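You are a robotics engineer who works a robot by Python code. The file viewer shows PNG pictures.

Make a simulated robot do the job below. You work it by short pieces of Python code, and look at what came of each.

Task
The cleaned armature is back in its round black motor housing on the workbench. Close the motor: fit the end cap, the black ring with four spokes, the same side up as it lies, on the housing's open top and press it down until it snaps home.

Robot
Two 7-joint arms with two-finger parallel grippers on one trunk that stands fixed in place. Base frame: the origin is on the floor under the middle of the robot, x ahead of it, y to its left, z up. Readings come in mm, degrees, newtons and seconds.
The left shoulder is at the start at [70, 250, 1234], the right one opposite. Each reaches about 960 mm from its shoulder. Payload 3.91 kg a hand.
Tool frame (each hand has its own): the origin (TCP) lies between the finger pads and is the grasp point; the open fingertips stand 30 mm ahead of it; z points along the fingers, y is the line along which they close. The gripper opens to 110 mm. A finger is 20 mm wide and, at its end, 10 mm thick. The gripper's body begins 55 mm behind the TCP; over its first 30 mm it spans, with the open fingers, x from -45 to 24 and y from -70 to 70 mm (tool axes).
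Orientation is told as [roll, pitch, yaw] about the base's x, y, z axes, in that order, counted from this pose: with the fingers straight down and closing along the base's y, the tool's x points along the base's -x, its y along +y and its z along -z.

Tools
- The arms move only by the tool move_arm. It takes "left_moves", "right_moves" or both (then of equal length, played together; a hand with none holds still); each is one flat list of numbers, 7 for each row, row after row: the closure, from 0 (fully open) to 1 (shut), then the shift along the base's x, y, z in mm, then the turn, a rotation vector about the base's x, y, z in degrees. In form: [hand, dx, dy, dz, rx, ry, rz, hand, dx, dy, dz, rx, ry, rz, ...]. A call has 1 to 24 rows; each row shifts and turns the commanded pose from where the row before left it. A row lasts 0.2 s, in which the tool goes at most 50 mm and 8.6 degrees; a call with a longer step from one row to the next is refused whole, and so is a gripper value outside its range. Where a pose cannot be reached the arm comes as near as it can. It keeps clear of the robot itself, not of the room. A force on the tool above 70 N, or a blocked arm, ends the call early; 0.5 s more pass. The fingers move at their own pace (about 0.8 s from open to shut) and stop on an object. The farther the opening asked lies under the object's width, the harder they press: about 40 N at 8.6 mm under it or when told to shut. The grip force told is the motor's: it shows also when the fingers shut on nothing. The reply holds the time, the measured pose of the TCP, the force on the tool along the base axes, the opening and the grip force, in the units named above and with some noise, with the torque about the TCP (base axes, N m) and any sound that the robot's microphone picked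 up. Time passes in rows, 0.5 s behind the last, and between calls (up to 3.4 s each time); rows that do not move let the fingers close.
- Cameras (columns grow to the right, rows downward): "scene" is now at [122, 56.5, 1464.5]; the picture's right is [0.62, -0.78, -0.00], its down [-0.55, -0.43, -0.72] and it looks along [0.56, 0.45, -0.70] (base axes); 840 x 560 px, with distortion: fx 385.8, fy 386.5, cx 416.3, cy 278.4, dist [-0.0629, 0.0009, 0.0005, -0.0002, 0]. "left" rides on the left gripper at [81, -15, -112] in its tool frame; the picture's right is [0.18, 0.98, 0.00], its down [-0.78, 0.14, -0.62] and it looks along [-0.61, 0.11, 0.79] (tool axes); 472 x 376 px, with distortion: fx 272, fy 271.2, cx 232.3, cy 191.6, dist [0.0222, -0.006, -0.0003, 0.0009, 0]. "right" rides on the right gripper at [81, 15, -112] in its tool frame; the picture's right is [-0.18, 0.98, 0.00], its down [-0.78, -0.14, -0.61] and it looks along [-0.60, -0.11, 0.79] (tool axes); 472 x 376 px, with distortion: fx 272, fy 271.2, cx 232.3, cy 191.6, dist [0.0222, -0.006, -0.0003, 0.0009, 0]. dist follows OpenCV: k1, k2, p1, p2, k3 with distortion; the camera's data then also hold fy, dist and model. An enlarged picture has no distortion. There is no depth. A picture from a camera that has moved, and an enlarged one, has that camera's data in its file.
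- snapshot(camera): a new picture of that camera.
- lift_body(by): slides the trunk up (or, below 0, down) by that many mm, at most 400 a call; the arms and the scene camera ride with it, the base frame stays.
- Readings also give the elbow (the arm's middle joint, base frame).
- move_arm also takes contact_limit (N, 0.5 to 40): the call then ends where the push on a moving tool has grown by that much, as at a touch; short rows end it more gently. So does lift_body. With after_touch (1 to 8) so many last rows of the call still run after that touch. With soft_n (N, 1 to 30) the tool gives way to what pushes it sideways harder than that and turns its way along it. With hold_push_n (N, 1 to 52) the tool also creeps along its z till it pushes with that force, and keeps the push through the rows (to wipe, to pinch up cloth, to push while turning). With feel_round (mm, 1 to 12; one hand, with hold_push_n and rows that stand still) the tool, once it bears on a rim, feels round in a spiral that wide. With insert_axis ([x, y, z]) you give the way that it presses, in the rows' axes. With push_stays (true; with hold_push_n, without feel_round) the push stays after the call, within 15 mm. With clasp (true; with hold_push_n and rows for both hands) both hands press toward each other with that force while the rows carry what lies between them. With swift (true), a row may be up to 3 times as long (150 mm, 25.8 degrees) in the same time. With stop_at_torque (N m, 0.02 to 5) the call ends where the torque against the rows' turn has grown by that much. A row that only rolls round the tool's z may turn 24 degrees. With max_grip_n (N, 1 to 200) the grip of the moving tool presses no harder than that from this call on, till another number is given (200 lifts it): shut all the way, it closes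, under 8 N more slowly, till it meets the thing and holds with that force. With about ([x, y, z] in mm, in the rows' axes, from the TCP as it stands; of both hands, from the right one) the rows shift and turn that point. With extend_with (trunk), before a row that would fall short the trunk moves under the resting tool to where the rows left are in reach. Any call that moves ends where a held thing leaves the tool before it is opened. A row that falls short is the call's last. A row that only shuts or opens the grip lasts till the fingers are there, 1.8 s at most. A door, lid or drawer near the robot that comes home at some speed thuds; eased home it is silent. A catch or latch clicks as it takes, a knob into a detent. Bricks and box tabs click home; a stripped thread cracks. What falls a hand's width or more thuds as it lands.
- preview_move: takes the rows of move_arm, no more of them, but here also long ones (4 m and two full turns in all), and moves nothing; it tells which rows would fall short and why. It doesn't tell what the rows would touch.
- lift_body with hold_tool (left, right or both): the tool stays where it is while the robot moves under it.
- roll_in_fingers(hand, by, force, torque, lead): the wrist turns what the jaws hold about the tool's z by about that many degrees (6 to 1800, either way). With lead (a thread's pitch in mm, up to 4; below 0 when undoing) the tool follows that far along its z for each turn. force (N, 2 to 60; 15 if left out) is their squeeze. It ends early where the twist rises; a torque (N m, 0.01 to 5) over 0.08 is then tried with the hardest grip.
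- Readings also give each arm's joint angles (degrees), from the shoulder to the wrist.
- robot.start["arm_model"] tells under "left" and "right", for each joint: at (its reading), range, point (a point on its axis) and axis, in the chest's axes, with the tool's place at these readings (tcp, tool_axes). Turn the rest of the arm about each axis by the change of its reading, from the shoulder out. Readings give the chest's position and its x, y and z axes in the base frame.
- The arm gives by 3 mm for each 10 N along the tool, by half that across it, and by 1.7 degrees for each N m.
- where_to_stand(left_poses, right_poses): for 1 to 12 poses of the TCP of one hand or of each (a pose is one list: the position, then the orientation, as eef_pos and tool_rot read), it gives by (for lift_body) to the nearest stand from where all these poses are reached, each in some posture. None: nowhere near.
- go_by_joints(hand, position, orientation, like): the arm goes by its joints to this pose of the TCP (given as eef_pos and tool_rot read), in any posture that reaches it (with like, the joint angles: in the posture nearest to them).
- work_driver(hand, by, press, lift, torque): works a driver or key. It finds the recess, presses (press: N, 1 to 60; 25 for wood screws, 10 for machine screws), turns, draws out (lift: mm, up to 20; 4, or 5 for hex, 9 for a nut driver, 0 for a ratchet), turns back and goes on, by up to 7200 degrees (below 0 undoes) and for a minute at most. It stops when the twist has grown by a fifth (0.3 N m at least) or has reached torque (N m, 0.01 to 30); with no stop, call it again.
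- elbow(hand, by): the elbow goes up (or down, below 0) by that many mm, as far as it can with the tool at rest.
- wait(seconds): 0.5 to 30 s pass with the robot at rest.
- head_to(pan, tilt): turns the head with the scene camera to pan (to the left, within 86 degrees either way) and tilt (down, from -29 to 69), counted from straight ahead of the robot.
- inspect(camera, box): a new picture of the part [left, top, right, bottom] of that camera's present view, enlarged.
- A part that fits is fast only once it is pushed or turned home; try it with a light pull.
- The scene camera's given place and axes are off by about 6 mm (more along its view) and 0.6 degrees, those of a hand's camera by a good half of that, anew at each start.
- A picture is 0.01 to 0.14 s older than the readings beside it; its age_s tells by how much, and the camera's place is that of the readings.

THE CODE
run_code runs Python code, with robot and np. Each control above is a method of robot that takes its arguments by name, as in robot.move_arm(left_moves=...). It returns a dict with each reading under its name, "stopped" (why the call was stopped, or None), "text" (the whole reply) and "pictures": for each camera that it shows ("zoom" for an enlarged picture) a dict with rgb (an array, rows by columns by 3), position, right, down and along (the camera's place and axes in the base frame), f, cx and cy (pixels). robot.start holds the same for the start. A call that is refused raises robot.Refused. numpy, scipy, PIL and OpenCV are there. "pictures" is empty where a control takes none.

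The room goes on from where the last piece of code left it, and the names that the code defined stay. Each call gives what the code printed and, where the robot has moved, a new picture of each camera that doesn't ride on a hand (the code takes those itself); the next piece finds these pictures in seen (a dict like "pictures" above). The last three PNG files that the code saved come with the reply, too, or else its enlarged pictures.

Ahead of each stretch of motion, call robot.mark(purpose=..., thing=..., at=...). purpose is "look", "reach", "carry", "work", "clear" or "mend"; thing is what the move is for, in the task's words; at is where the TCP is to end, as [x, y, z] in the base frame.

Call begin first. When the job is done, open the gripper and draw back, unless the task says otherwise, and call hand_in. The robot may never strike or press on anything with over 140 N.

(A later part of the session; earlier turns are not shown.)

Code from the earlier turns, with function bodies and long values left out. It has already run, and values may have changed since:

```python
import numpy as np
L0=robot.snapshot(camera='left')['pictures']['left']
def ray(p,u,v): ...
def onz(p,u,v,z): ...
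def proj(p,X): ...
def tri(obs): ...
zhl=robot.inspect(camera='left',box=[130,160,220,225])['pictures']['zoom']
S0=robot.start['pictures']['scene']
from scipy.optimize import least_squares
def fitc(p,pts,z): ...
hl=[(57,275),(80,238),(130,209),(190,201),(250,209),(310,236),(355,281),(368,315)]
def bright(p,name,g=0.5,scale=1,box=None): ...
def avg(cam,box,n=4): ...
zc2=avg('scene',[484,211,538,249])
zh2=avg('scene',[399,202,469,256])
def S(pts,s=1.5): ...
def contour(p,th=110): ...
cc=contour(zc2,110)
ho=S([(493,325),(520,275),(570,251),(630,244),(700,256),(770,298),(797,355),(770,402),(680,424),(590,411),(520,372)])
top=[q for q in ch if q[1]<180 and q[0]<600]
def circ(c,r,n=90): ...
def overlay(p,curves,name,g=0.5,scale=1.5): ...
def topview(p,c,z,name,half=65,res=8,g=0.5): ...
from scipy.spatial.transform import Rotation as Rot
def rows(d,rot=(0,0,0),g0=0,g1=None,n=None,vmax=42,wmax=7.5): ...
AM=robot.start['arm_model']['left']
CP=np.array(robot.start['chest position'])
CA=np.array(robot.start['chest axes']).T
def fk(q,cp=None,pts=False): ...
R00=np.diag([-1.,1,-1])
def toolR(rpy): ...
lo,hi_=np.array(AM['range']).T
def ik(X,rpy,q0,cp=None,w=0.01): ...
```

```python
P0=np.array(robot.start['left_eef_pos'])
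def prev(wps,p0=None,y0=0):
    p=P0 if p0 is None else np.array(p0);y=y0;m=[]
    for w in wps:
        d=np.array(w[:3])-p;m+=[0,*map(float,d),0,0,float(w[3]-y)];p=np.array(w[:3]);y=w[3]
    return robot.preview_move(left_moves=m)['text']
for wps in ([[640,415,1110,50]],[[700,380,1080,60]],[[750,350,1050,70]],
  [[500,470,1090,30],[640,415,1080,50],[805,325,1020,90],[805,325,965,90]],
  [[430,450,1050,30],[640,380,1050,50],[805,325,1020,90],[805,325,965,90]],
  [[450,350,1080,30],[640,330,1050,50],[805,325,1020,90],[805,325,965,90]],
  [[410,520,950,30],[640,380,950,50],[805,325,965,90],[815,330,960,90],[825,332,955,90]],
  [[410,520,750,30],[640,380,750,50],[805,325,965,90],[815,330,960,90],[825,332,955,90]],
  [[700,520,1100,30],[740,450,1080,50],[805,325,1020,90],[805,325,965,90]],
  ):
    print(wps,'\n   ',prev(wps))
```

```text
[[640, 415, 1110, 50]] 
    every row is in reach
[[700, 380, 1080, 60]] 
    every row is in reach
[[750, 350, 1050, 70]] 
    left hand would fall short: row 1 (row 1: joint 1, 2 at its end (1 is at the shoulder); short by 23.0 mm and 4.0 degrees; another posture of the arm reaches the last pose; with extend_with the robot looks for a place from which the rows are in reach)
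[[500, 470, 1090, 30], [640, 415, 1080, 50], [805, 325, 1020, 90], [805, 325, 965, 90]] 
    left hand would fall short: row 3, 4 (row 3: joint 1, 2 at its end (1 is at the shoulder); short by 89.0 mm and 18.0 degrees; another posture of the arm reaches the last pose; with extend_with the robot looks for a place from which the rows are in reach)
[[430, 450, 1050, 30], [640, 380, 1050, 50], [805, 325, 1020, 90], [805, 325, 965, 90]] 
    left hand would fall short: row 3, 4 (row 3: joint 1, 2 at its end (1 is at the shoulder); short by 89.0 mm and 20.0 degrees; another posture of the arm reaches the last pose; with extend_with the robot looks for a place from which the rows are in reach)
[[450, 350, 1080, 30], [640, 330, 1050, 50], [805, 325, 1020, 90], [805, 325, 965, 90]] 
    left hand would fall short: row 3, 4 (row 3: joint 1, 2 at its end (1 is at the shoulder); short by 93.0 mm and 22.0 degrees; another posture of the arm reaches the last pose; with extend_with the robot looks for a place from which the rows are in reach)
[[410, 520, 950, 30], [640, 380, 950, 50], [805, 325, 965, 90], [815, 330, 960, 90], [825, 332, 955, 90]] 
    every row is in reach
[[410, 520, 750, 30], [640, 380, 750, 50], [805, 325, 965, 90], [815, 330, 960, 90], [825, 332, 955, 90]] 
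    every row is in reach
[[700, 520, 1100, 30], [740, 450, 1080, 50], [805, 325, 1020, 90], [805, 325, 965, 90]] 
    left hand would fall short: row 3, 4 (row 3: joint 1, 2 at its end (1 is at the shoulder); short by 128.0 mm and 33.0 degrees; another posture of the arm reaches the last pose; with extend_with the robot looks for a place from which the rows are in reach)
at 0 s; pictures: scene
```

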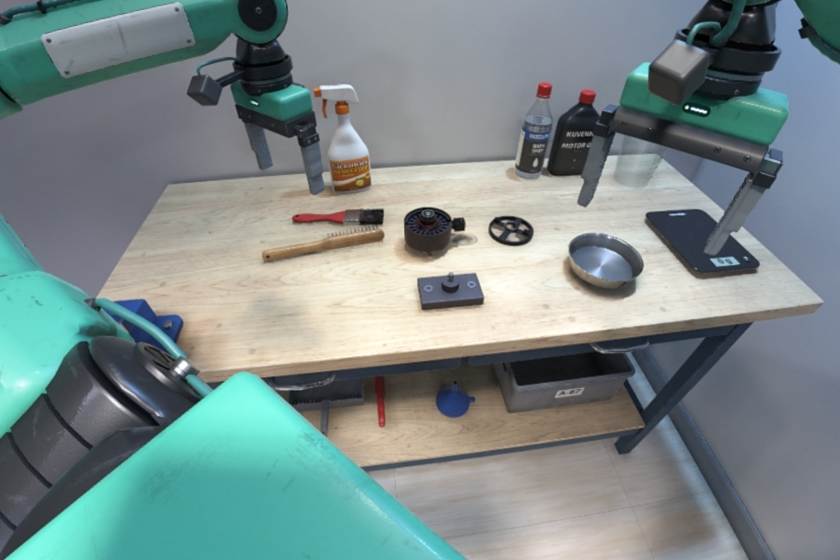

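```python
qA,e=ik(np.array([625,420,1115]),[0,0,50],[70,58,-60,85,85,-100,75]);print(qA,e)
q0=np.array(AM['at'])
for s in np.linspace(0,1,9):
    X,R,P=fk(q0+(qA-q0)*s,pts=True);print(round(s,2),X,R[:,2],P[3])
```

```text
[  77.41   55.64  -60.71   87.31   81.64 -108.32   78.5 ] 0.0002825586114967136
0.0 [ 404.7   517.73 1198.07] [ 0.  0. -1.] [  52.48  630.35 1359.2 ]
0.12 [ 414.78  539.71 1176.57] [ 0.02 -0.06 -1.  ] [  55.14  642.65 1313.06]
0.25 [ 431.4   550.31 1151.93] [ 0.03 -0.11 -0.99] [  69.67  649.2  1269.49]
0.38 [ 454.94  549.42 1127.94] [ 0.03 -0.15 -0.99] [  95.02  649.95 1231.4 ]
0.5 [ 484.57  537.78 1108.15] [ 0.02 -0.17 -0.99] [ 129.44  644.9  1201.33]
0.62 [ 518.57  516.89 1095.43] [ 0.01 -0.17 -0.99] [ 170.59  634.2  1181.32]
0.75 [ 554.77  488.77 1091.73] [-0.   -0.14 -0.99] [ 215.74  618.04 1172.7 ]
0.88 [ 590.92  455.71 1098.13] [-0.01 -0.08 -1.  ] [ 261.89  596.74 1176.1 ]
1.0 [ 625.  420. 1115.] [-0. -0. -1.] [ 306.04  570.66 1191.38]
at 0 s; pictures: none, as the robot has not moved
```

```python
robot.mark(purpose='reach',thing='end cap',at=[812,328,965])
r=robot.go_by_joints(hand='left',position=[625,420,1115],orientation=[0,0,50],like=[float(x) for x in qA])
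print(r['text'])
rA=r
LA=robot.snapshot(camera='left')['pictures']['left']
bright(LA,'LA.png',0.8,2)
def boxof(p,c,rad,m=4):
    uv=proj(p,circ(c,rad));W,H=p['rgb'].shape[1],p['rgb'].shape[0]
    return [int(max(0,uv[:,0].min()-m)),int(max(0,uv[:,1].min()-m)),int(min(W,uv[:,0].max()+m)),int(min(H,uv[:,1].max()+m))]
zA=avg('left',boxof(LA,(662,458,977),60),3); bright(zA,'zA.png',0.55,2.5)
```

```text
clock: 3.8
left_eef_pos: [626.3, 420.0, 1114.6]
left_tool_rot: [-0.2, 0.2, 50.2]
left_wrist_force: [-0.4, 0.1, 0.2]
left_wrist_torque: [0.04, 0.03, 0.02]
left_opening: 110.1
left_finger_force: 0.1
left_joint angles: [78.1, 56.4, -61.3, 88.5, 82.6, -108.1, 79.5]
left_elbow: [305.7, 572.1, 1196.8]
right_eef_pos: [495.7, 72.4, 1264.8]
right_tool_rot: [-0.1, 0.0, -0.1]
right_wrist_force: [-0.5, -0.5, 0.5]
right_wrist_torque: [-0.03, 0.0, 0.01]
right_opening: 109.8
right_finger_force: 0.0
right_joint angles: [113.2, 8.8, -84.1, 90.0, -67.0, 98.9, -95.8]
right_elbow: [432.9, -293.1, 1392.7]
trunk travel left (down, up): [-669.0, 271.0]
chest position: [4.5, 2.2, 1233.9]
chest axes: [[1.0, -0.0001, -0.004], [0.0001, 1.0, -0.0017], [0.004, 0.0017, 1.0]]
head pan, tilt: [38.4, 44.0]
at 4 s; pictures: scene, LA.png, zA.png
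```

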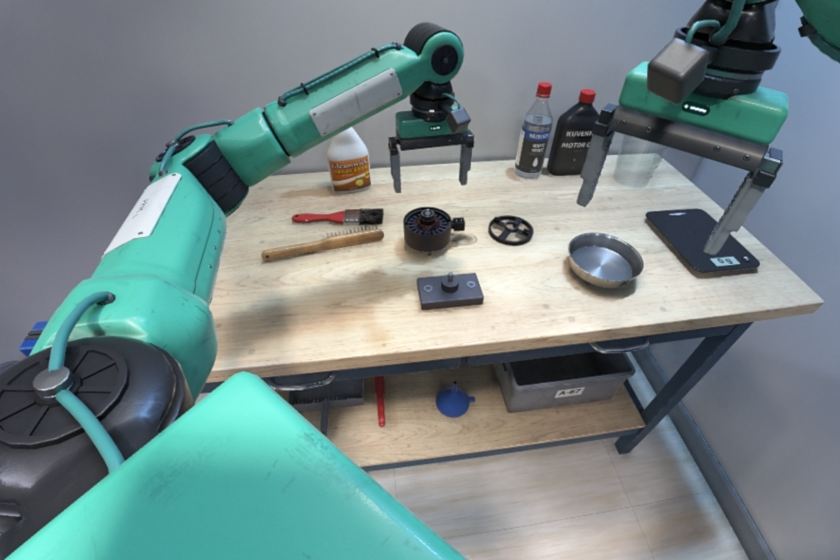

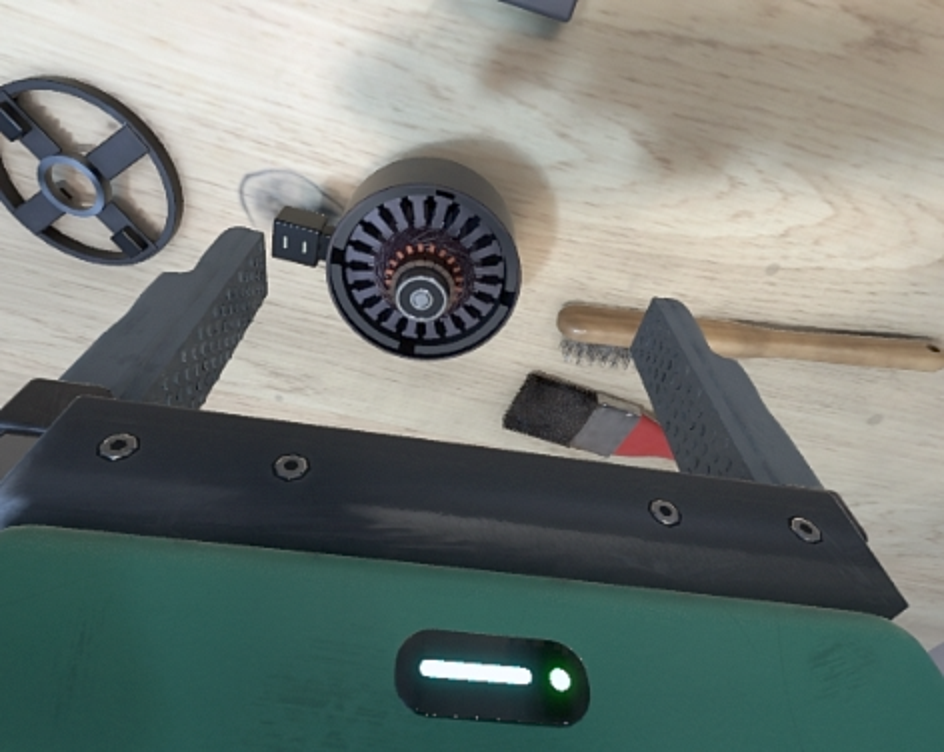

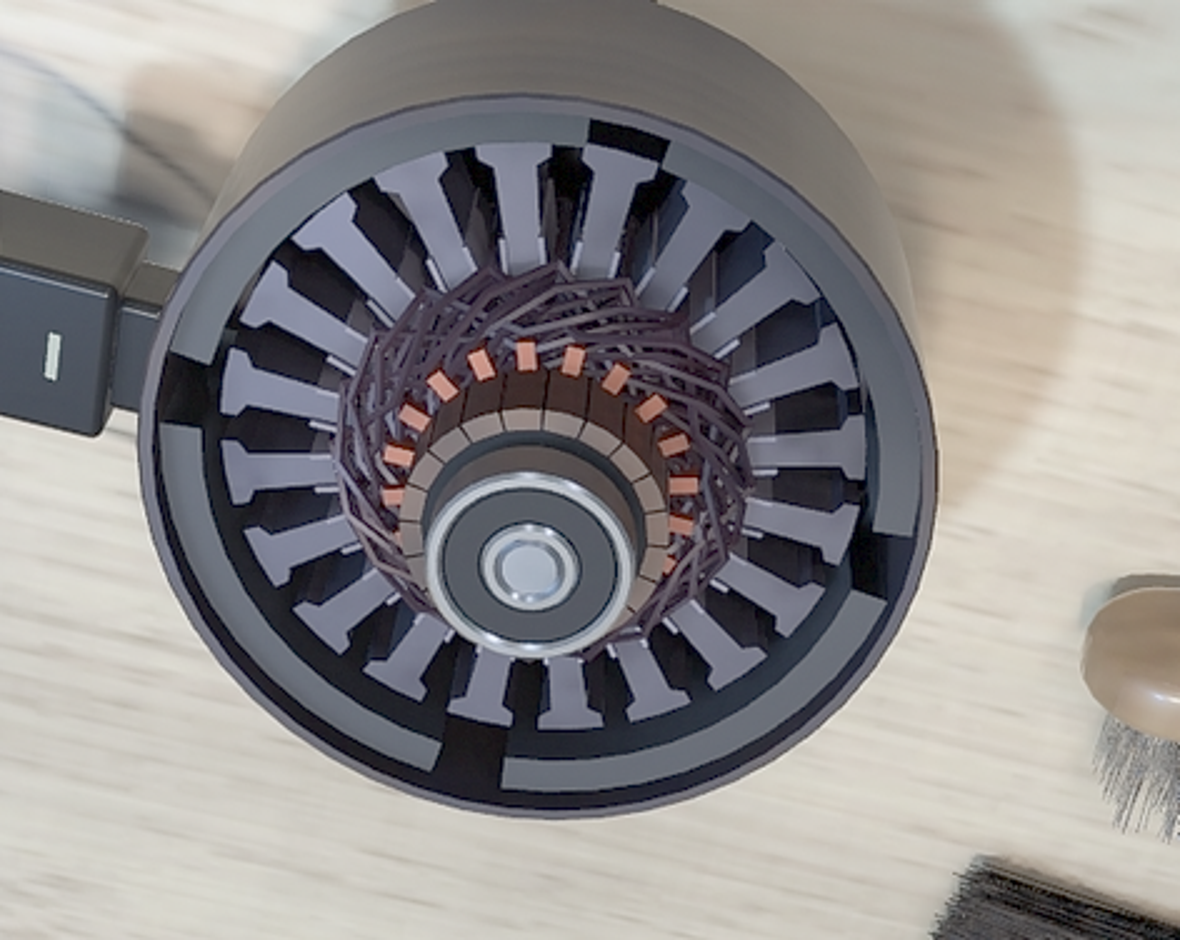

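```python
zAc=avg('left',[0,34,96,136],3); bright(zAc,'zAc.png',0.55,2.5)
bA=S([(530,566)],2.5)[0]; bS=S([(535,177)])[0]
print('bearing',tri([(zA,*bA),(zh2,*bS)]))
print('brush hole L0-LA',tri([(LA,934/2,349/2),(L0,710/2,165/2)]))
print('hub',tri([(LA,71/2,186/2),(zc2,*S([(646,332)])[0])]))
rimA=S([(137,450),(165,310),(260,190),(400,113),(540,94),(680,119),(810,203),(900,330),(938,480),(905,620),(830,720),(700,795),(560,818),(400,790),(270,710),(175,590)],2.5)
for z in (970,975,980,985,990): print(z,fitc(zA,rimA,z),fitc(zh2,top,z),fitc(zhl,hl,z))
zF=avg('scene',[380,150,480,205],2); bright(zF,'zF.png',0.7,1.5)
```

```text
bearing (array([ 661.98,  450.28, 1001.66]), [3.1, 3.1])
brush hole L0-LA (array([409.96, 690.8 , 915.11]), [0.6, 0.6])
hub (array([810.12, 328.13, 940.93]), [2.3, 2.3])
970 (array([667.7, 453.2,  50.7]), np.float64(0.6)) (array([676.1, 464.1,  52.5]), np.float64(0.35)) (array([662.7, 457.9,  50.8]), np.float64(0.21))
975 (array([666.1, 451.2,  49.7]), np.float64(0.59)) (array([670.5, 460. ,  52. ]), np.float64(0.34)) (array([657.7, 458.5,  50.1]), np.float64(0.21))
980 (array([664.4, 449.1,  48.7]), np.float64(0.58)) (array([664.9, 455.9,  51.4]), np.float64(0.34)) (array([652.8, 459.2,  49.3]), np.float64(0.21))
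985 (array([662.8, 447.1,  47.7]), np.float64(0.57)) (array([659.3, 451.8,  50.9]), np.float64(0.34)) (array([647.8, 459.9,  48.5]), np.float64(0.2))
990 (array([661.2, 445.1,  46.7]), np.float64(0.56)) (array([653.7, 447.6,  50.4]), np.float64(0.33)) (array([642.9, 460.6,  47.8]), np.float64(0.2))
at 4 s; pictures: zAc.png, zF.png
```

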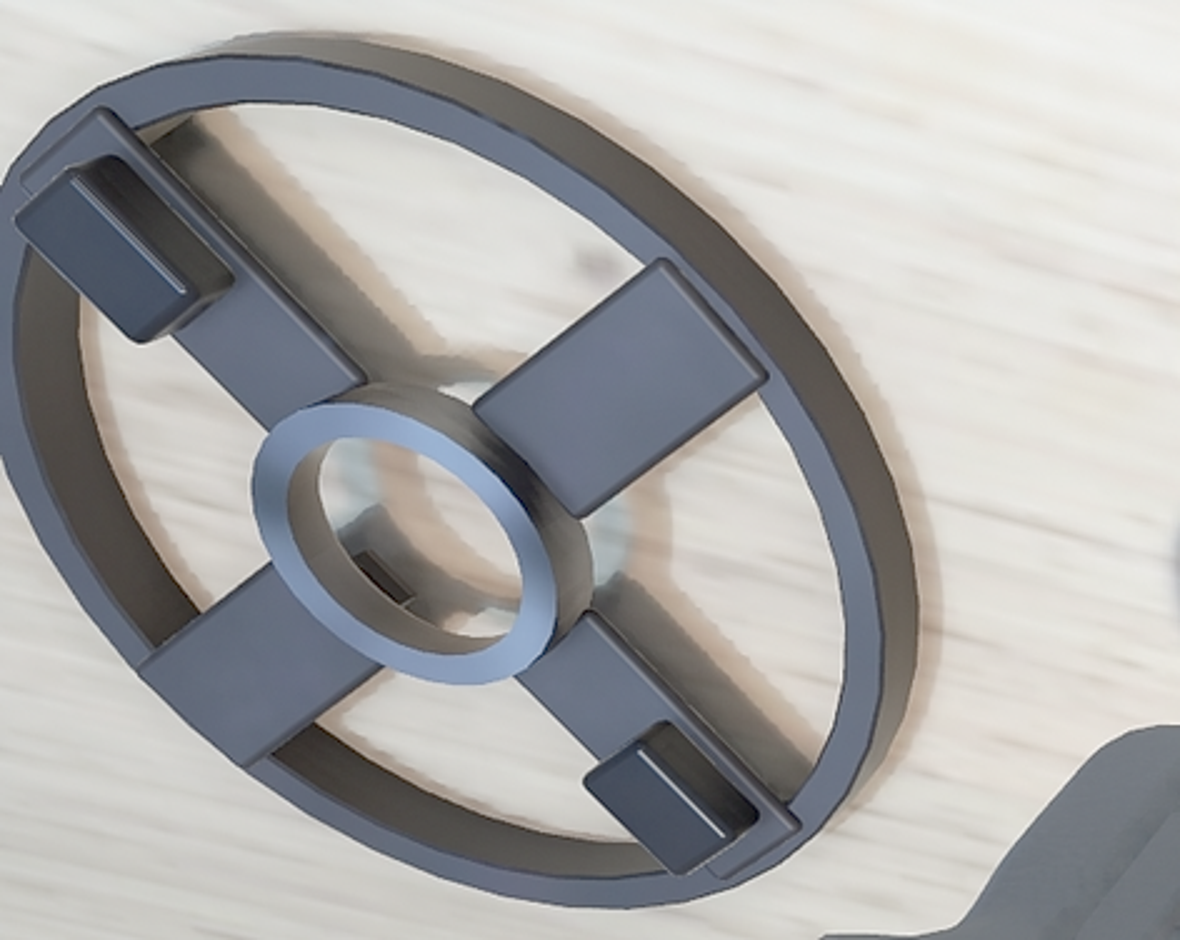

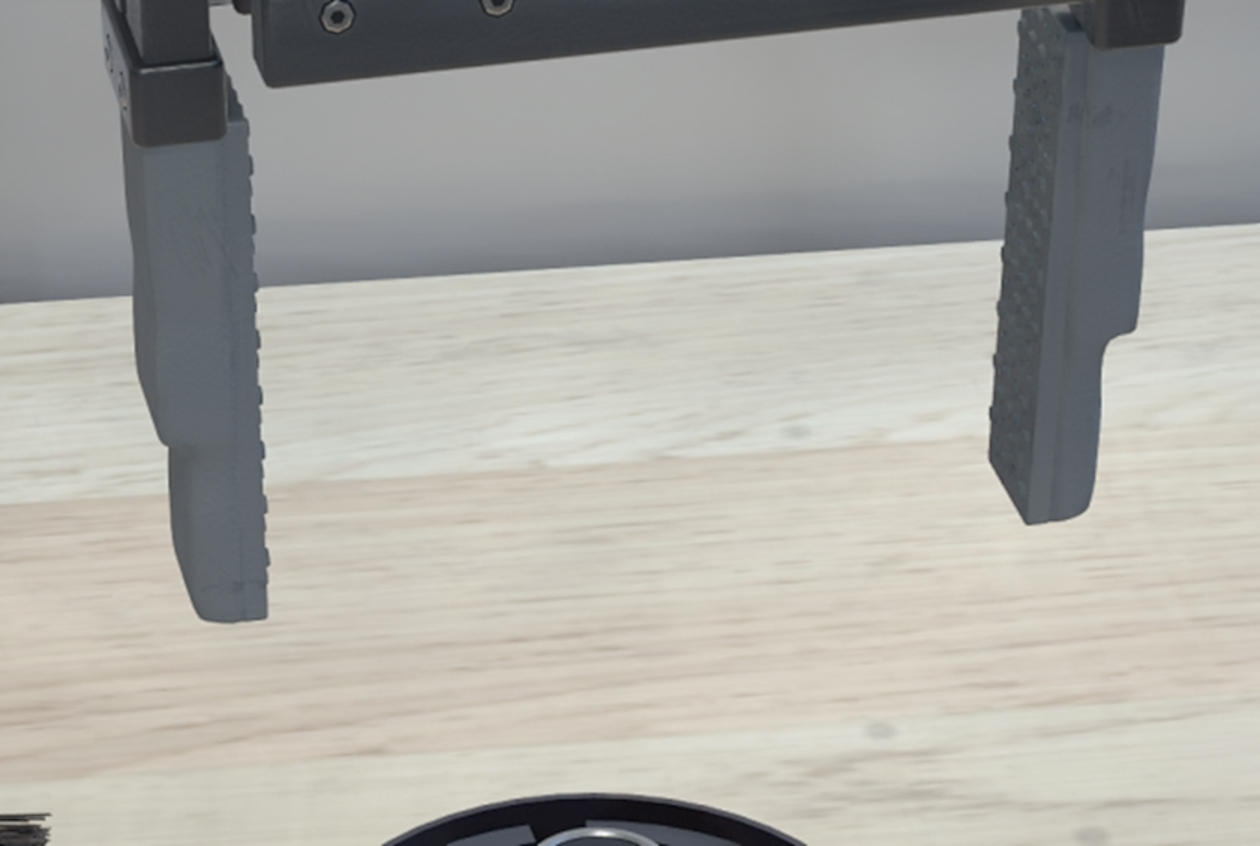

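```python
zt1=avg('left',[100,100,160,160],2); zt2=avg('left',[300,135,360,195],2)
XA=np.array(rA['left_eef_pos']);RA=toolR(rA['left_tool_rot'])
def T(X,R,p): return X+np.atleast_2d(p)@R.T
def fing(s,o=55): return np.array([[10,s*o,-20],[10,s*o,30],[-10,s*o,30],[-10,s*o,-20],[-10,s*o,30],[-10,s*(o+10),30],[10,s*(o+10),30],[10,s*o,30]],float)
cv=[T(XA,RA,fing(1)),T(XA,RA,fing(-1))]
overlay(zt1,cv,'o1.png',0.6,2);overlay(zt2,cv,'o2.png',0.6,2);overlay(zF,cv,'o3.png',0.6,1.5)
```

```text
at 4 s; pictures: o1.png, o2.png, o3.png
```

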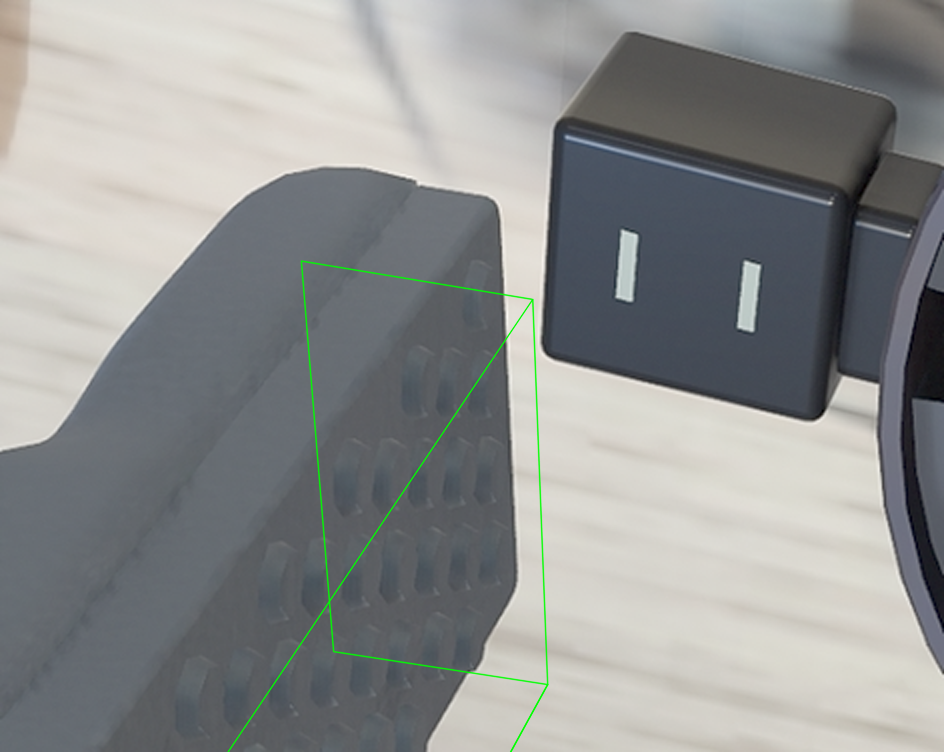

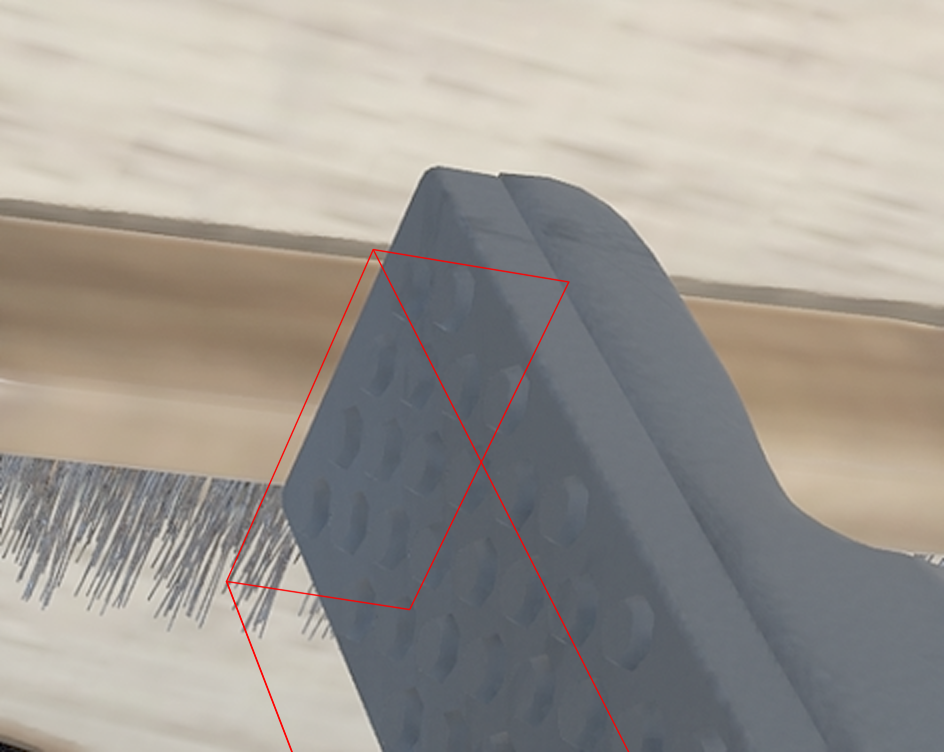

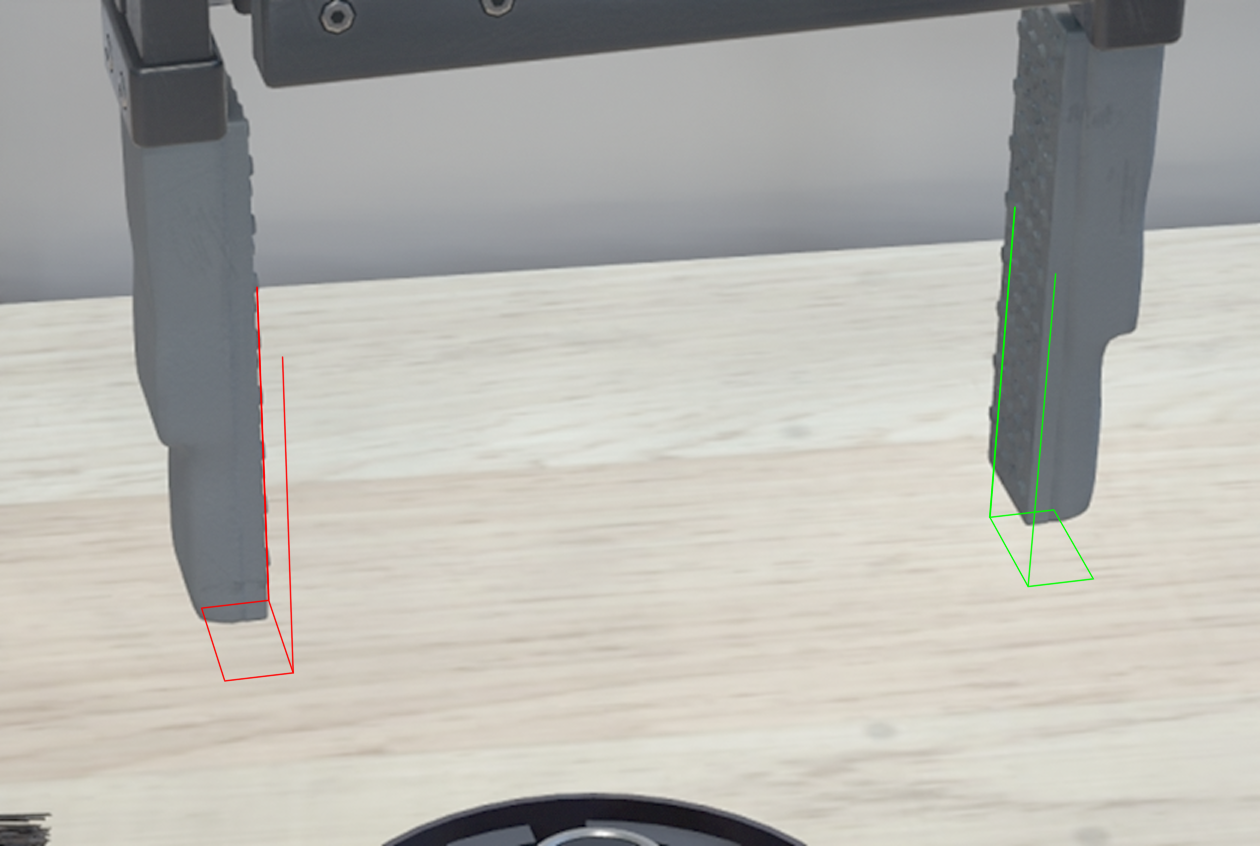

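```python
def corr(p,c):
    # c: offset (mm) and rotvec (deg) in the camera's own axes
    M=np.c_[p['right'],p['down'],p['along']];q=dict(p)
    q['position']=np.array(p['position'])+M@c[:3]
    M2=M@Rot.from_rotvec(np.radians(c[3:6])).as_matrix()
    q['right'],q['down'],q['along']=M2.T;return q
def rres(p,uv,X):
    o,d=ray(p,*uv);return np.cross(np.ravel(X)-o,d)
def cres(p,pts,c,r):
    return np.array([np.linalg.norm(onz(p,u,v,c[2])[:2]-c[:2])-r for u,v in pts])
s1=lambda u,v,s:S([(u,v)],s)[0]
known=[('L',zt1,s1(499,199,2),T(XA,RA,[10,-55,30])),('L',zt1,s1(517,590,2),T(XA,RA,[-10,-55,30])),
('L',zt2,s1(428,165,2),T(XA,RA,[10,55,30])),('L',zt2,s1(281,497,2),T(XA,RA,[-10,55,30])),
('S',zF,s1(268,618,1.5),T(XA,RA,[10,55,30])),('S',zF,s1(1027,525,1.5),T(XA,RA,[10,-55,30])),('S',zF,s1(988,458,1.5),T(XA,RA,[-10,-55,30]))]
free=[[('S',zh2,s1(990,289,1.5)),('L',zt1,s1(748,296,2))],[('S',zh2,s1(1061,283,1.5)),('L',zt1,s1(627,265,2))],
[('L',LA,s1(934,349,2)),('L',L0,s1(710,165,2))]]
hubA=S([(251,485),(275,425),(350,402),(440,424),(510,485),(557,590),(535,660),(465,685),(380,664),(290,585)],2.5)
capA=S([(60,120),(180,62),(260,55),(400,79),(550,145),(720,280),(830,440),(884,630),(860,780),(740,890),(620,909),(470,885),(300,805),(90,610),(20,490)],2.5)
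ctop=[q for q in cc if (q[1]<200 and (250<q[0]<490)) or (q[0]>620 and q[1]<290) or (q[0]<145 and 170<q[1]<230)][::40]
# circles: (cam,pic,pts,which)
circs=[('S',zh2,top[::50]+S([(540,529)]),'rim'),('L',zA,rimA,'rim'),('L',zhl,hl,'rim'),('S',zc2,ho,'hub'),('L',zAc,hubA,'hub'),('S',zc2,ctop,'ring'),('L',zAc,capA,'ring')]
bear=[('S',zh2,bS),('L',zA,bA)]
def unpack(x):
    C={'S':x[0:6],'L':x[6:12]}
    hx,hy,hz,hr,bz,cx,cy,cz,cr,uz,ur=x[12:23]
    return C,{'rim':(np.array([hx,hy,hz]),hr),'ring':(np.array([cx,cy,cz]),cr),'hub':(np.array([cx,cy,uz]),ur),'bear':np.array([hx,hy,bz])}
def F(x,verbose=False):
    C,G=unpack(x);out=[C['S']/[5,5,8,.5,.5,.5],C['L']/[3,3,4,.3,.3,.3]]
    for k,p,uv,X in known: out.append(rres(corr(p,C[k]),uv,X)/0.6)
    for obs in free:
        X,_=tri([(corr(p,C[k]),*uv) for k,p,uv in obs])
        for k,p,uv in obs: out.append(rres(corr(p,C[k]),uv,X)/0.6)
    for k,p,pts,w in circs: out.append(cres(corr(p,C[k]),pts,*G[w])/0.9)
    for k,p,uv in bear: out.append(rres(corr(p,C[k]),uv,G['bear'])/0.5)
    if verbose: print([round(float(np.abs(o).max()),1) for o in out])
    return np.concatenate(out)
x0=np.r_[np.zeros(12),662,452,980,50,1000,810,328,932,50,940,16.5]
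sol=least_squares(F,x0);F(sol.x,True);C,G=unpack(sol.x);print(C,G)
print(np.sqrt(np.diag(np.linalg.inv(sol.jac.T@sol.jac))))
```

```text
[2.3, 1.3, 0.9, 0.3, 0.3, 1.2, 0.5, 0.3, 0.4, 0.1, 0.0, 0.0, 0.0, 0.0, 0.0, 0.2, 0.8, 0.5, 0.5, 0.6, 0.3, 0.7, 0.1, 0.3]
{'S': array([ 3.51, -0.25, 18.36, -0.33, -0.14,  0.26]), 'L': array([-1.  ,  3.19,  5.2 , -0.07,  0.14, -0.14])} {'rim': (array([671.82, 459.16, 965.41]), np.float64(51.20573012494286)), 'ring': (array([827.08, 334.26, 910.3 ]), np.float64(51.39461899624747)), 'hub': (array([827.08, 334.26, 919.2 ]), np.float64(16.925136920871296)), 'bear': array([671.82, 459.16, 984.34])}
[2.94 2.55 3.35 0.22 0.21 0.25 0.6  0.6  0.8  0.16 0.13 0.17 0.48 0.48 1.03 0.23 1.03 2.02 0.73 2.43 0.44 2.24 0.22]
at 4 s; pictures: none, as the robot has not moved
```

```python
for x in (827,832,837,842):
    print(x,prev([[x,334,1010,90],[x,334,940,90],[x,334,1020,90],[672,459,1060,90],[672,459,1000,90]],XA,50.2))
qn=np.array(rA['left_joint angles']);print(fk(qn)[0]-XA)
for dz in (0,-50,-100):
    for X in ([827,334,942],[827,334,1010],[672,459,1010]):
        q,e=ik(np.array(X)+(fk(qn)[0]-XA),[0,0,90],[75,20,-65,30,70,-90,100],cp=CP+[0,0,dz]);print(dz,X,q,round(e,2))
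```

```text
827 every row is in reach
832 every row is in reach
837 left hand would fall short: row 2 (row 2: joint 4 at its end (1 is at the shoulder); short by 12.0 mm and 0.0 degrees; another posture of the arm reaches the last pose; with extend_with the robot looks for a place from which the rows are in reach)
842 left hand would fall short: row 2, 3 (row 2: joint 4 at its end (1 is at the shoulder); short by 58.0 mm and 0.0 degrees; another posture of the arm reaches the last pose; with extend_with the robot looks for a place from which the rows are in reach)
[-6.24 -1.38  4.97]
0 [827, 334, 942] [ 78.14  16.71 -66.85  23.7   67.53 -87.28  95.21] 0.0
0 [827, 334, 1010] [ 82.29  18.86 -66.39  28.51  67.97 -93.38  97.47] 0.0
0 [672, 459, 1010] [ 69.82  52.85 -61.56  75.94  75.24 -98.54 108.97] 0.0
-50 [827, 334, 942] [ 81.08  18.55 -66.51  27.81  67.84 -91.87  97.14] 0.0
-50 [827, 334, 1010] [ 86.01  18.94 -66.16  28.72  68.28 -97.25  97.6 ] 0.0
-50 [672, 459, 1010] [  73.97   52.69  -60.45   76.03   76.27 -103.54  109.2 ] 0.0
-100 [827, 334, 942] [ 84.61  19.04 -66.23  28.93  68.18 -95.91  97.68] 0.0
-100 [827, 334, 1010] [  90.27   17.84  -66.15   26.32   68.41 -100.59   96.5 ] 0.0
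-100 [672, 459, 1010] [  78.4    51.93  -59.48   75.09   77.04 -108.49  109.12] 0.0
at 4 s; pictures: scene
```

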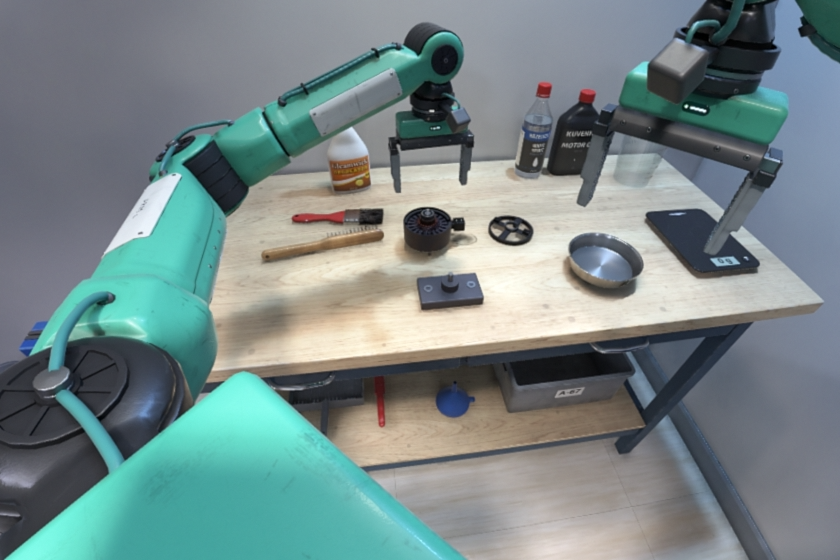

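```python
def brief(r,h='left'):
    print('stopped:',r['stopped'],'| t',r['clock'],'pos',r[h+'_eef_pos'],'rot',r[h+'_tool_rot'],'F',r[h+'_wrist_force'],'T',r[h+'_wrist_torque'],'open',r[h+'_opening'],'grip',r[h+'_finger_force'],'q',r[h+'_joint angles'],'chest',r['chest position'])
    ex=[l for l in r['text'].split('\n') if not l.startswith(('left_','right_','clock','chest','head','trunk'))]
    if ex: print('\n'.join(ex))
robot.mark(purpose='reach',thing='end cap',at=[827,334,943])
r=robot.move_arm(left_moves=rows(np.array([827,334,985])-XA,(0,0,39.8),0,0.47));brief(r)
rB=r
LB=robot.snapshot(camera='left')['pictures']['left']
overlay(corr(LB,C['L']),[circ(*G['ring']),circ(*G['hub'])],'LB.png',0.7,2)
zB=avg('left',boxof(corr(LB,C['L']),G['ring'][0],55),3); bright(zB,'zB.png',0.55,2.5)
zBh=avg('left',boxof(corr(LB,C['L']),G['hub'][0],22),3); bright(zBh,'zBh.png',0.55,2.5)
```

```text
stopped: None | t 6.5 pos [825.5, 334.3, 985.1] rot [0.1, 0.1, 89.7] F [0.2, 0.1, 0.1] T [-0.01, 0.0, 0.02] open 58.3 grip 0.1 q [81.0, 19.0, -68.6, 28.0, 69.8, -90.8, 97.0] chest [6.5, 1.7, 1234.4]
left joints allow a turn about the tool's z of: [270.0, -70.0]
at 7 s; pictures: scene, LB.png, zB.png, zBh.png
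```

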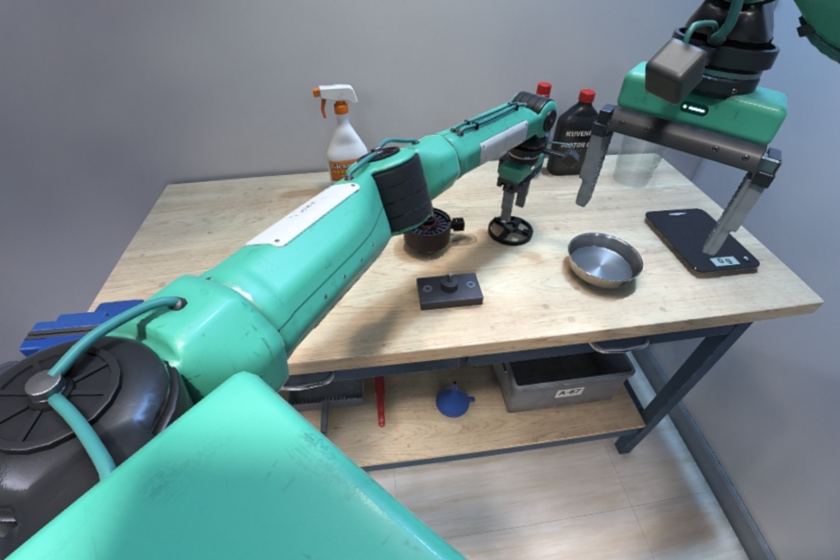

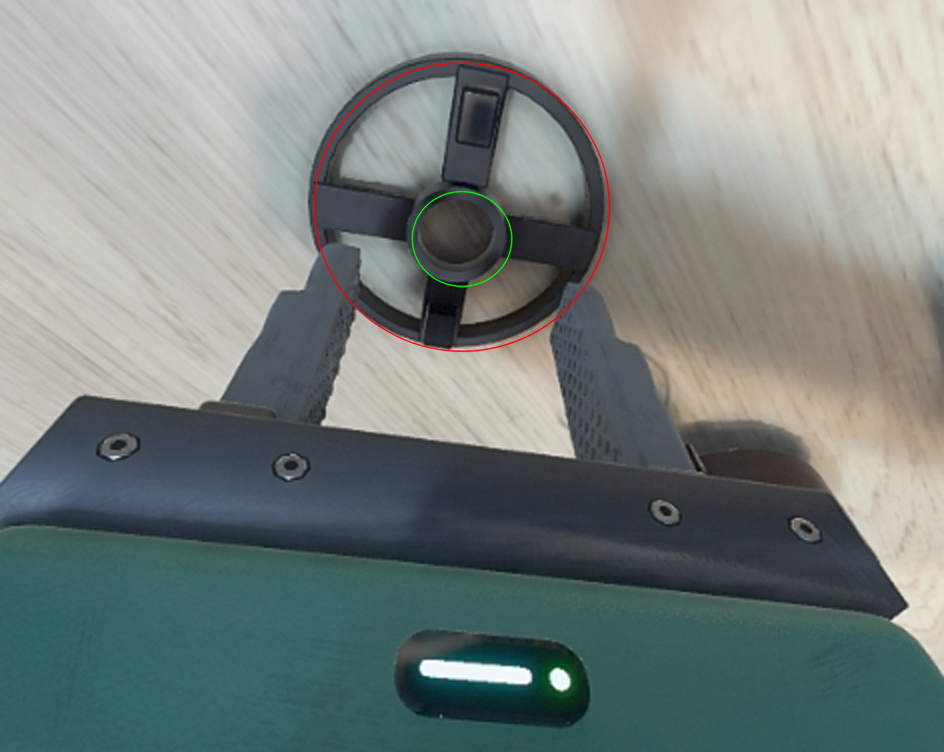

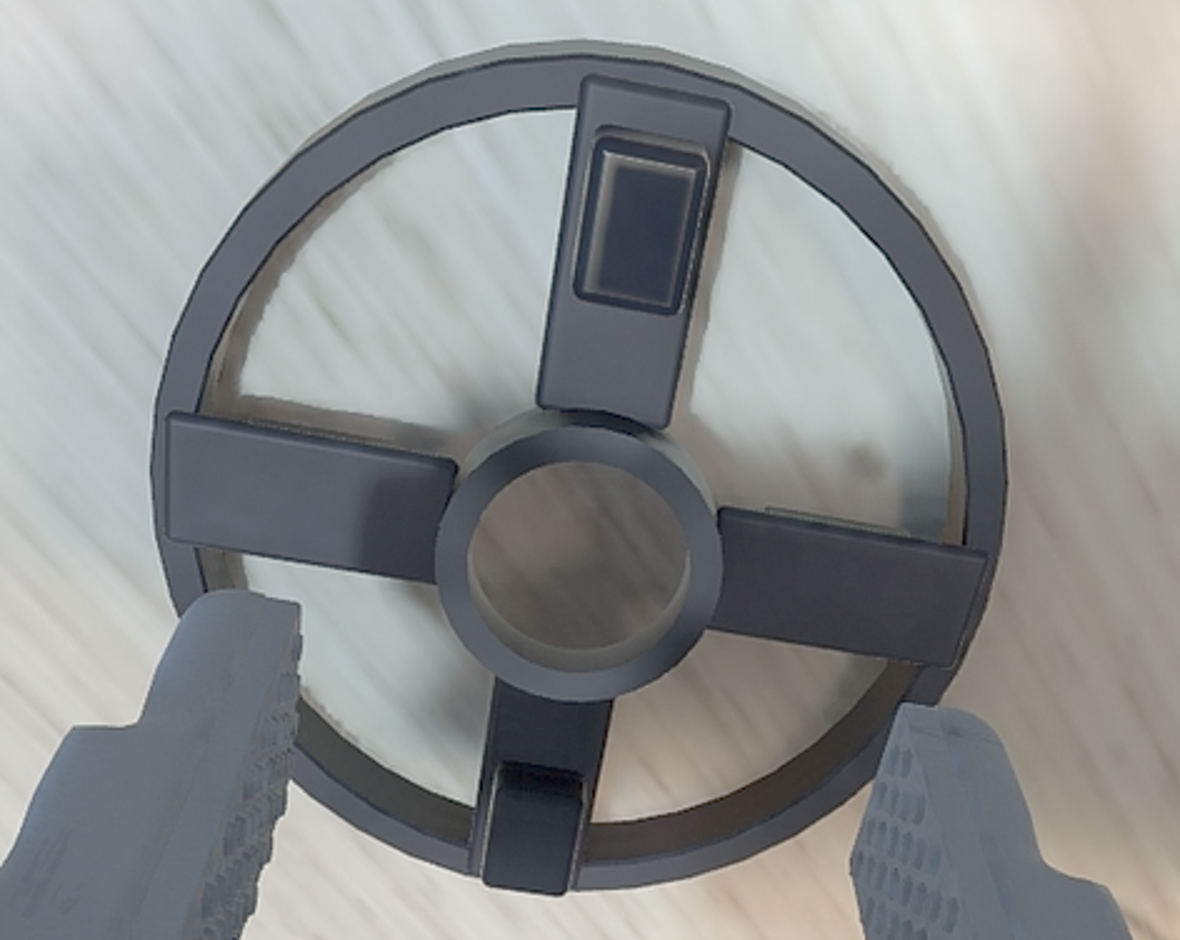

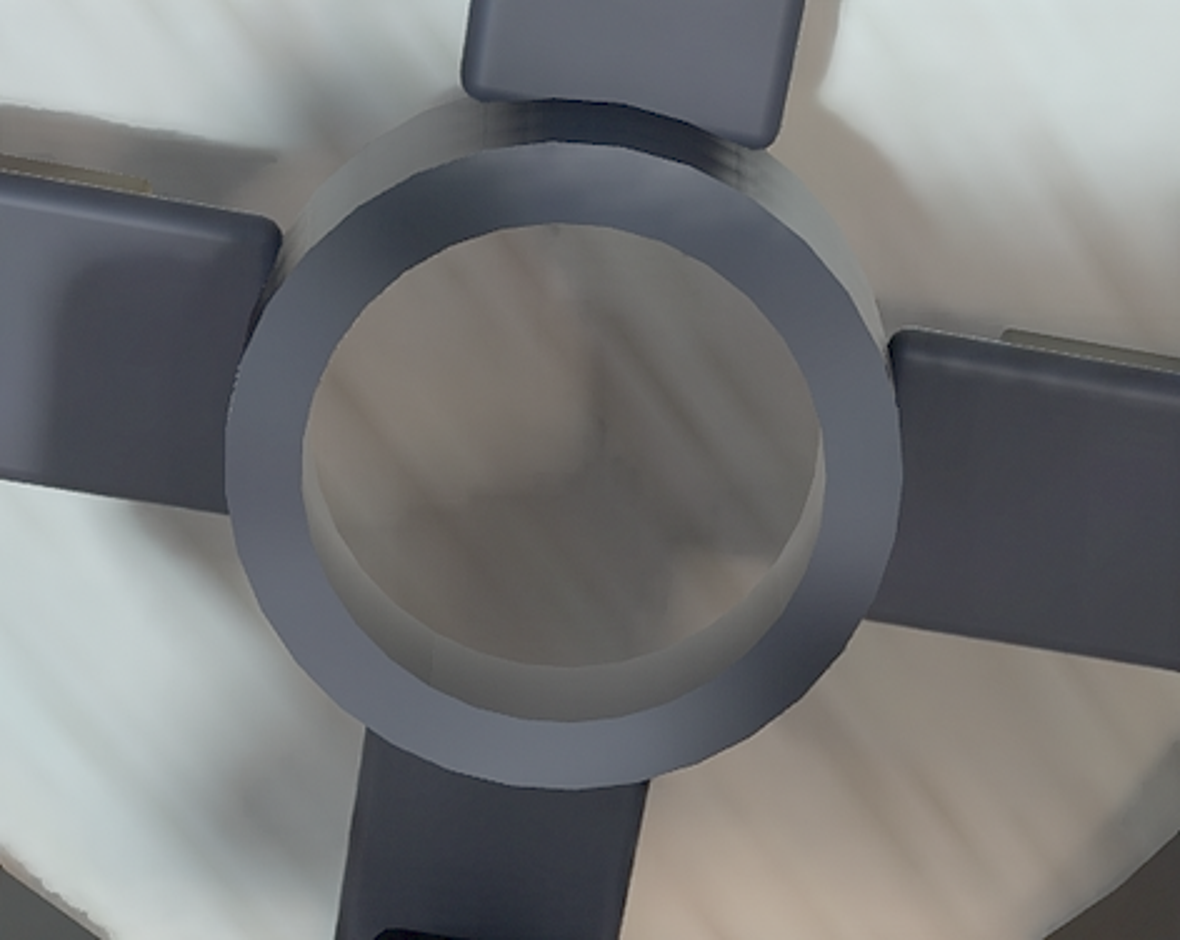

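```python
XB=np.array(rB['left_eef_pos']);RB=toolR(rB['left_tool_rot'])
hubB=S([(224,455),(260,320),(350,213),(460,156),(560,140),(680,160),(790,226),(880,350),(903,470),(865,618),(770,726),(650,780),(570,790),(450,772),(365,727),(260,605)],2.5)
hubBi=S([(302,460),(340,343),(440,251),(560,222),(690,251),(790,349),(826,475),(780,615),(680,697),(570,722),(440,690),(340,597)],2.5)
capB=S([(150,480),(200,280),(320,140),(450,74),(580,55),(720,79),(850,153),(960,290),(1007,490),(970,640),(740,853),(600,890),(420,850),(310,783)],2.5)
circs+=[('L',zBh,hubB,'hub'),('L',zB,capB,'ring')]
o=rB['left_opening']/2
known+=[('L',zB,s1(301,603,2.5),T(XB,RB,[10,-o,30])),('L',zB,s1(899,701,2.5),T(XB,RB,[10,o,30])),('L',zB,s1(849,864,2.5),T(XB,RB,[-10,o,30]))]
sol=least_squares(F,sol.x);F(sol.x,True);C,G=unpack(sol.x);print(C,G)
print(np.sqrt(np.diag(np.linalg.inv(sol.jac.T@sol.jac))))
print(fitc(corr(zBh,C['L']),hubB,G['hub'][0][2]),fitc(corr(zBh,C['L']),hubBi,G['hub'][0][2]),fitc(corr(zB,C['L']),capB,G['ring'][0][2]))
zz=G['ring'][0][2]+1.5
a=onz(corr(zB,C['L']),*s1(170,411,2.5),zz);b=onz(corr(zB,C['L']),*s1(988,552,2.5),zz);print(a,b,np.degrees(np.arctan2(*(a-b)[1::-1])))
for p in (LB,zB,zBh): print(RB.T@(p['position']-XB))
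```

```text
[1.8, 1.2, 0.5, 1.1, 1.5, 2.3, 1.1, 0.4, 0.7, 1.9, 1.4, 0.8, 0.1, 0.1, 0.2, 0.1, 0.1, 0.1, 0.3, 0.7, 0.4, 0.5, 0.8, 0.4, 0.8, 0.4, 1.3, 0.3, 0.2]
{'S': array([ 1.69, -1.98, 14.39, -0.52, -0.06,  0.48]), 'L': array([ 0.1 ,  3.02,  4.79, -0.01,  0.01, -0.07])} {'rim': (array([671.2 , 458.96, 965.02]), np.float64(51.253197562928165)), 'ring': (array([828.17, 333.36, 907.66]), np.float64(51.74643066932164)), 'hub': (array([828.17, 333.36, 916.94]), np.float64(17.051861551091868)), 'bear': array([671.2 , 458.96, 984.07])}
[2.46 2.3  2.58 0.18 0.18 0.2  0.45 0.46 0.7  0.12 0.11 0.11 0.42 0.43 0.87 0.21 0.94 0.35 0.44 0.87 0.2  0.79 0.15]
(array([828.2, 333.6,  17.1]), np.float64(0.09)) (array([828.2, 333.5,  13.2]), np.float64(0.1)) (array([828.2, 332.9,  51.5]), np.float64(0.82))
[877.78 325.72 909.16] [778.68 325.56 909.16] 0.08925063694965454
[  80.52  -14.42 -112.58]
[  80.52  -14.42 -112.58]
[  80.52  -14.42 -112.58]
at 7 s; pictures: none, as the robot has not moved
```

```python
robot.mark(purpose='reach',thing='end cap',at=[828.2,333.4,940])
m=rows([828.2-XB[0],333.4-XB[1],-25],g0=.47,n=3)+[.47,0,0,-10,0,0,0,.47,0,0,-4,0,0,0,.47,0,0,-2,0,0,0]+[.47,0,0,-1,0,0,0]*8
r=robot.move_arm(left_moves=m,contact_limit=2.5);brief(r)
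rC=r;XC=np.array(r['left_eef_pos']);RC=toolR(r['left_tool_rot'])
LC=robot.snapshot(camera='left')['pictures']['left']
zC=avg('left',boxof(corr(LC,C['L']),G['ring'][0],55),3)
o=r['left_opening']/2
overlay(corr(zC,C['L']),[circ(*G['ring']),circ(*G['hub']),T(XC,RC,fing(1,o)),T(XC,RC,fing(-1,o))],'zC.png',0.55,2.5)
zs=avg('scene',[480,195,545,250],2);bright(zs,'zs.png',0.55,1.3)
```

```text
stopped: stopped in row 10 (left hand): the force on the tool changed by as much as was asked; the commanded pose now lies on the row's line, as far along as the tool got | t 9.7 pos [830.2, 331.8, 943.9] rot [0.1, 0.1, 89.7] F [0.9, -0.1, 0.2] T [-0.02, -0.05, -0.02] open 58.0 grip 0.2 q [79.1, 15.2, -67.9, 20.2, 68.5, -86.4, 93.3] chest [6.7, 1.5, 1234.4]
left joints allow a turn about the tool's z of: [260.0, -80.0]
stopped in row 10 (left hand): the force on the tool changed by as much as was asked; the commanded pose now lies on the row's line, as far along as the tool got
at 10 s; pictures: scene, zC.png, zs.png
```

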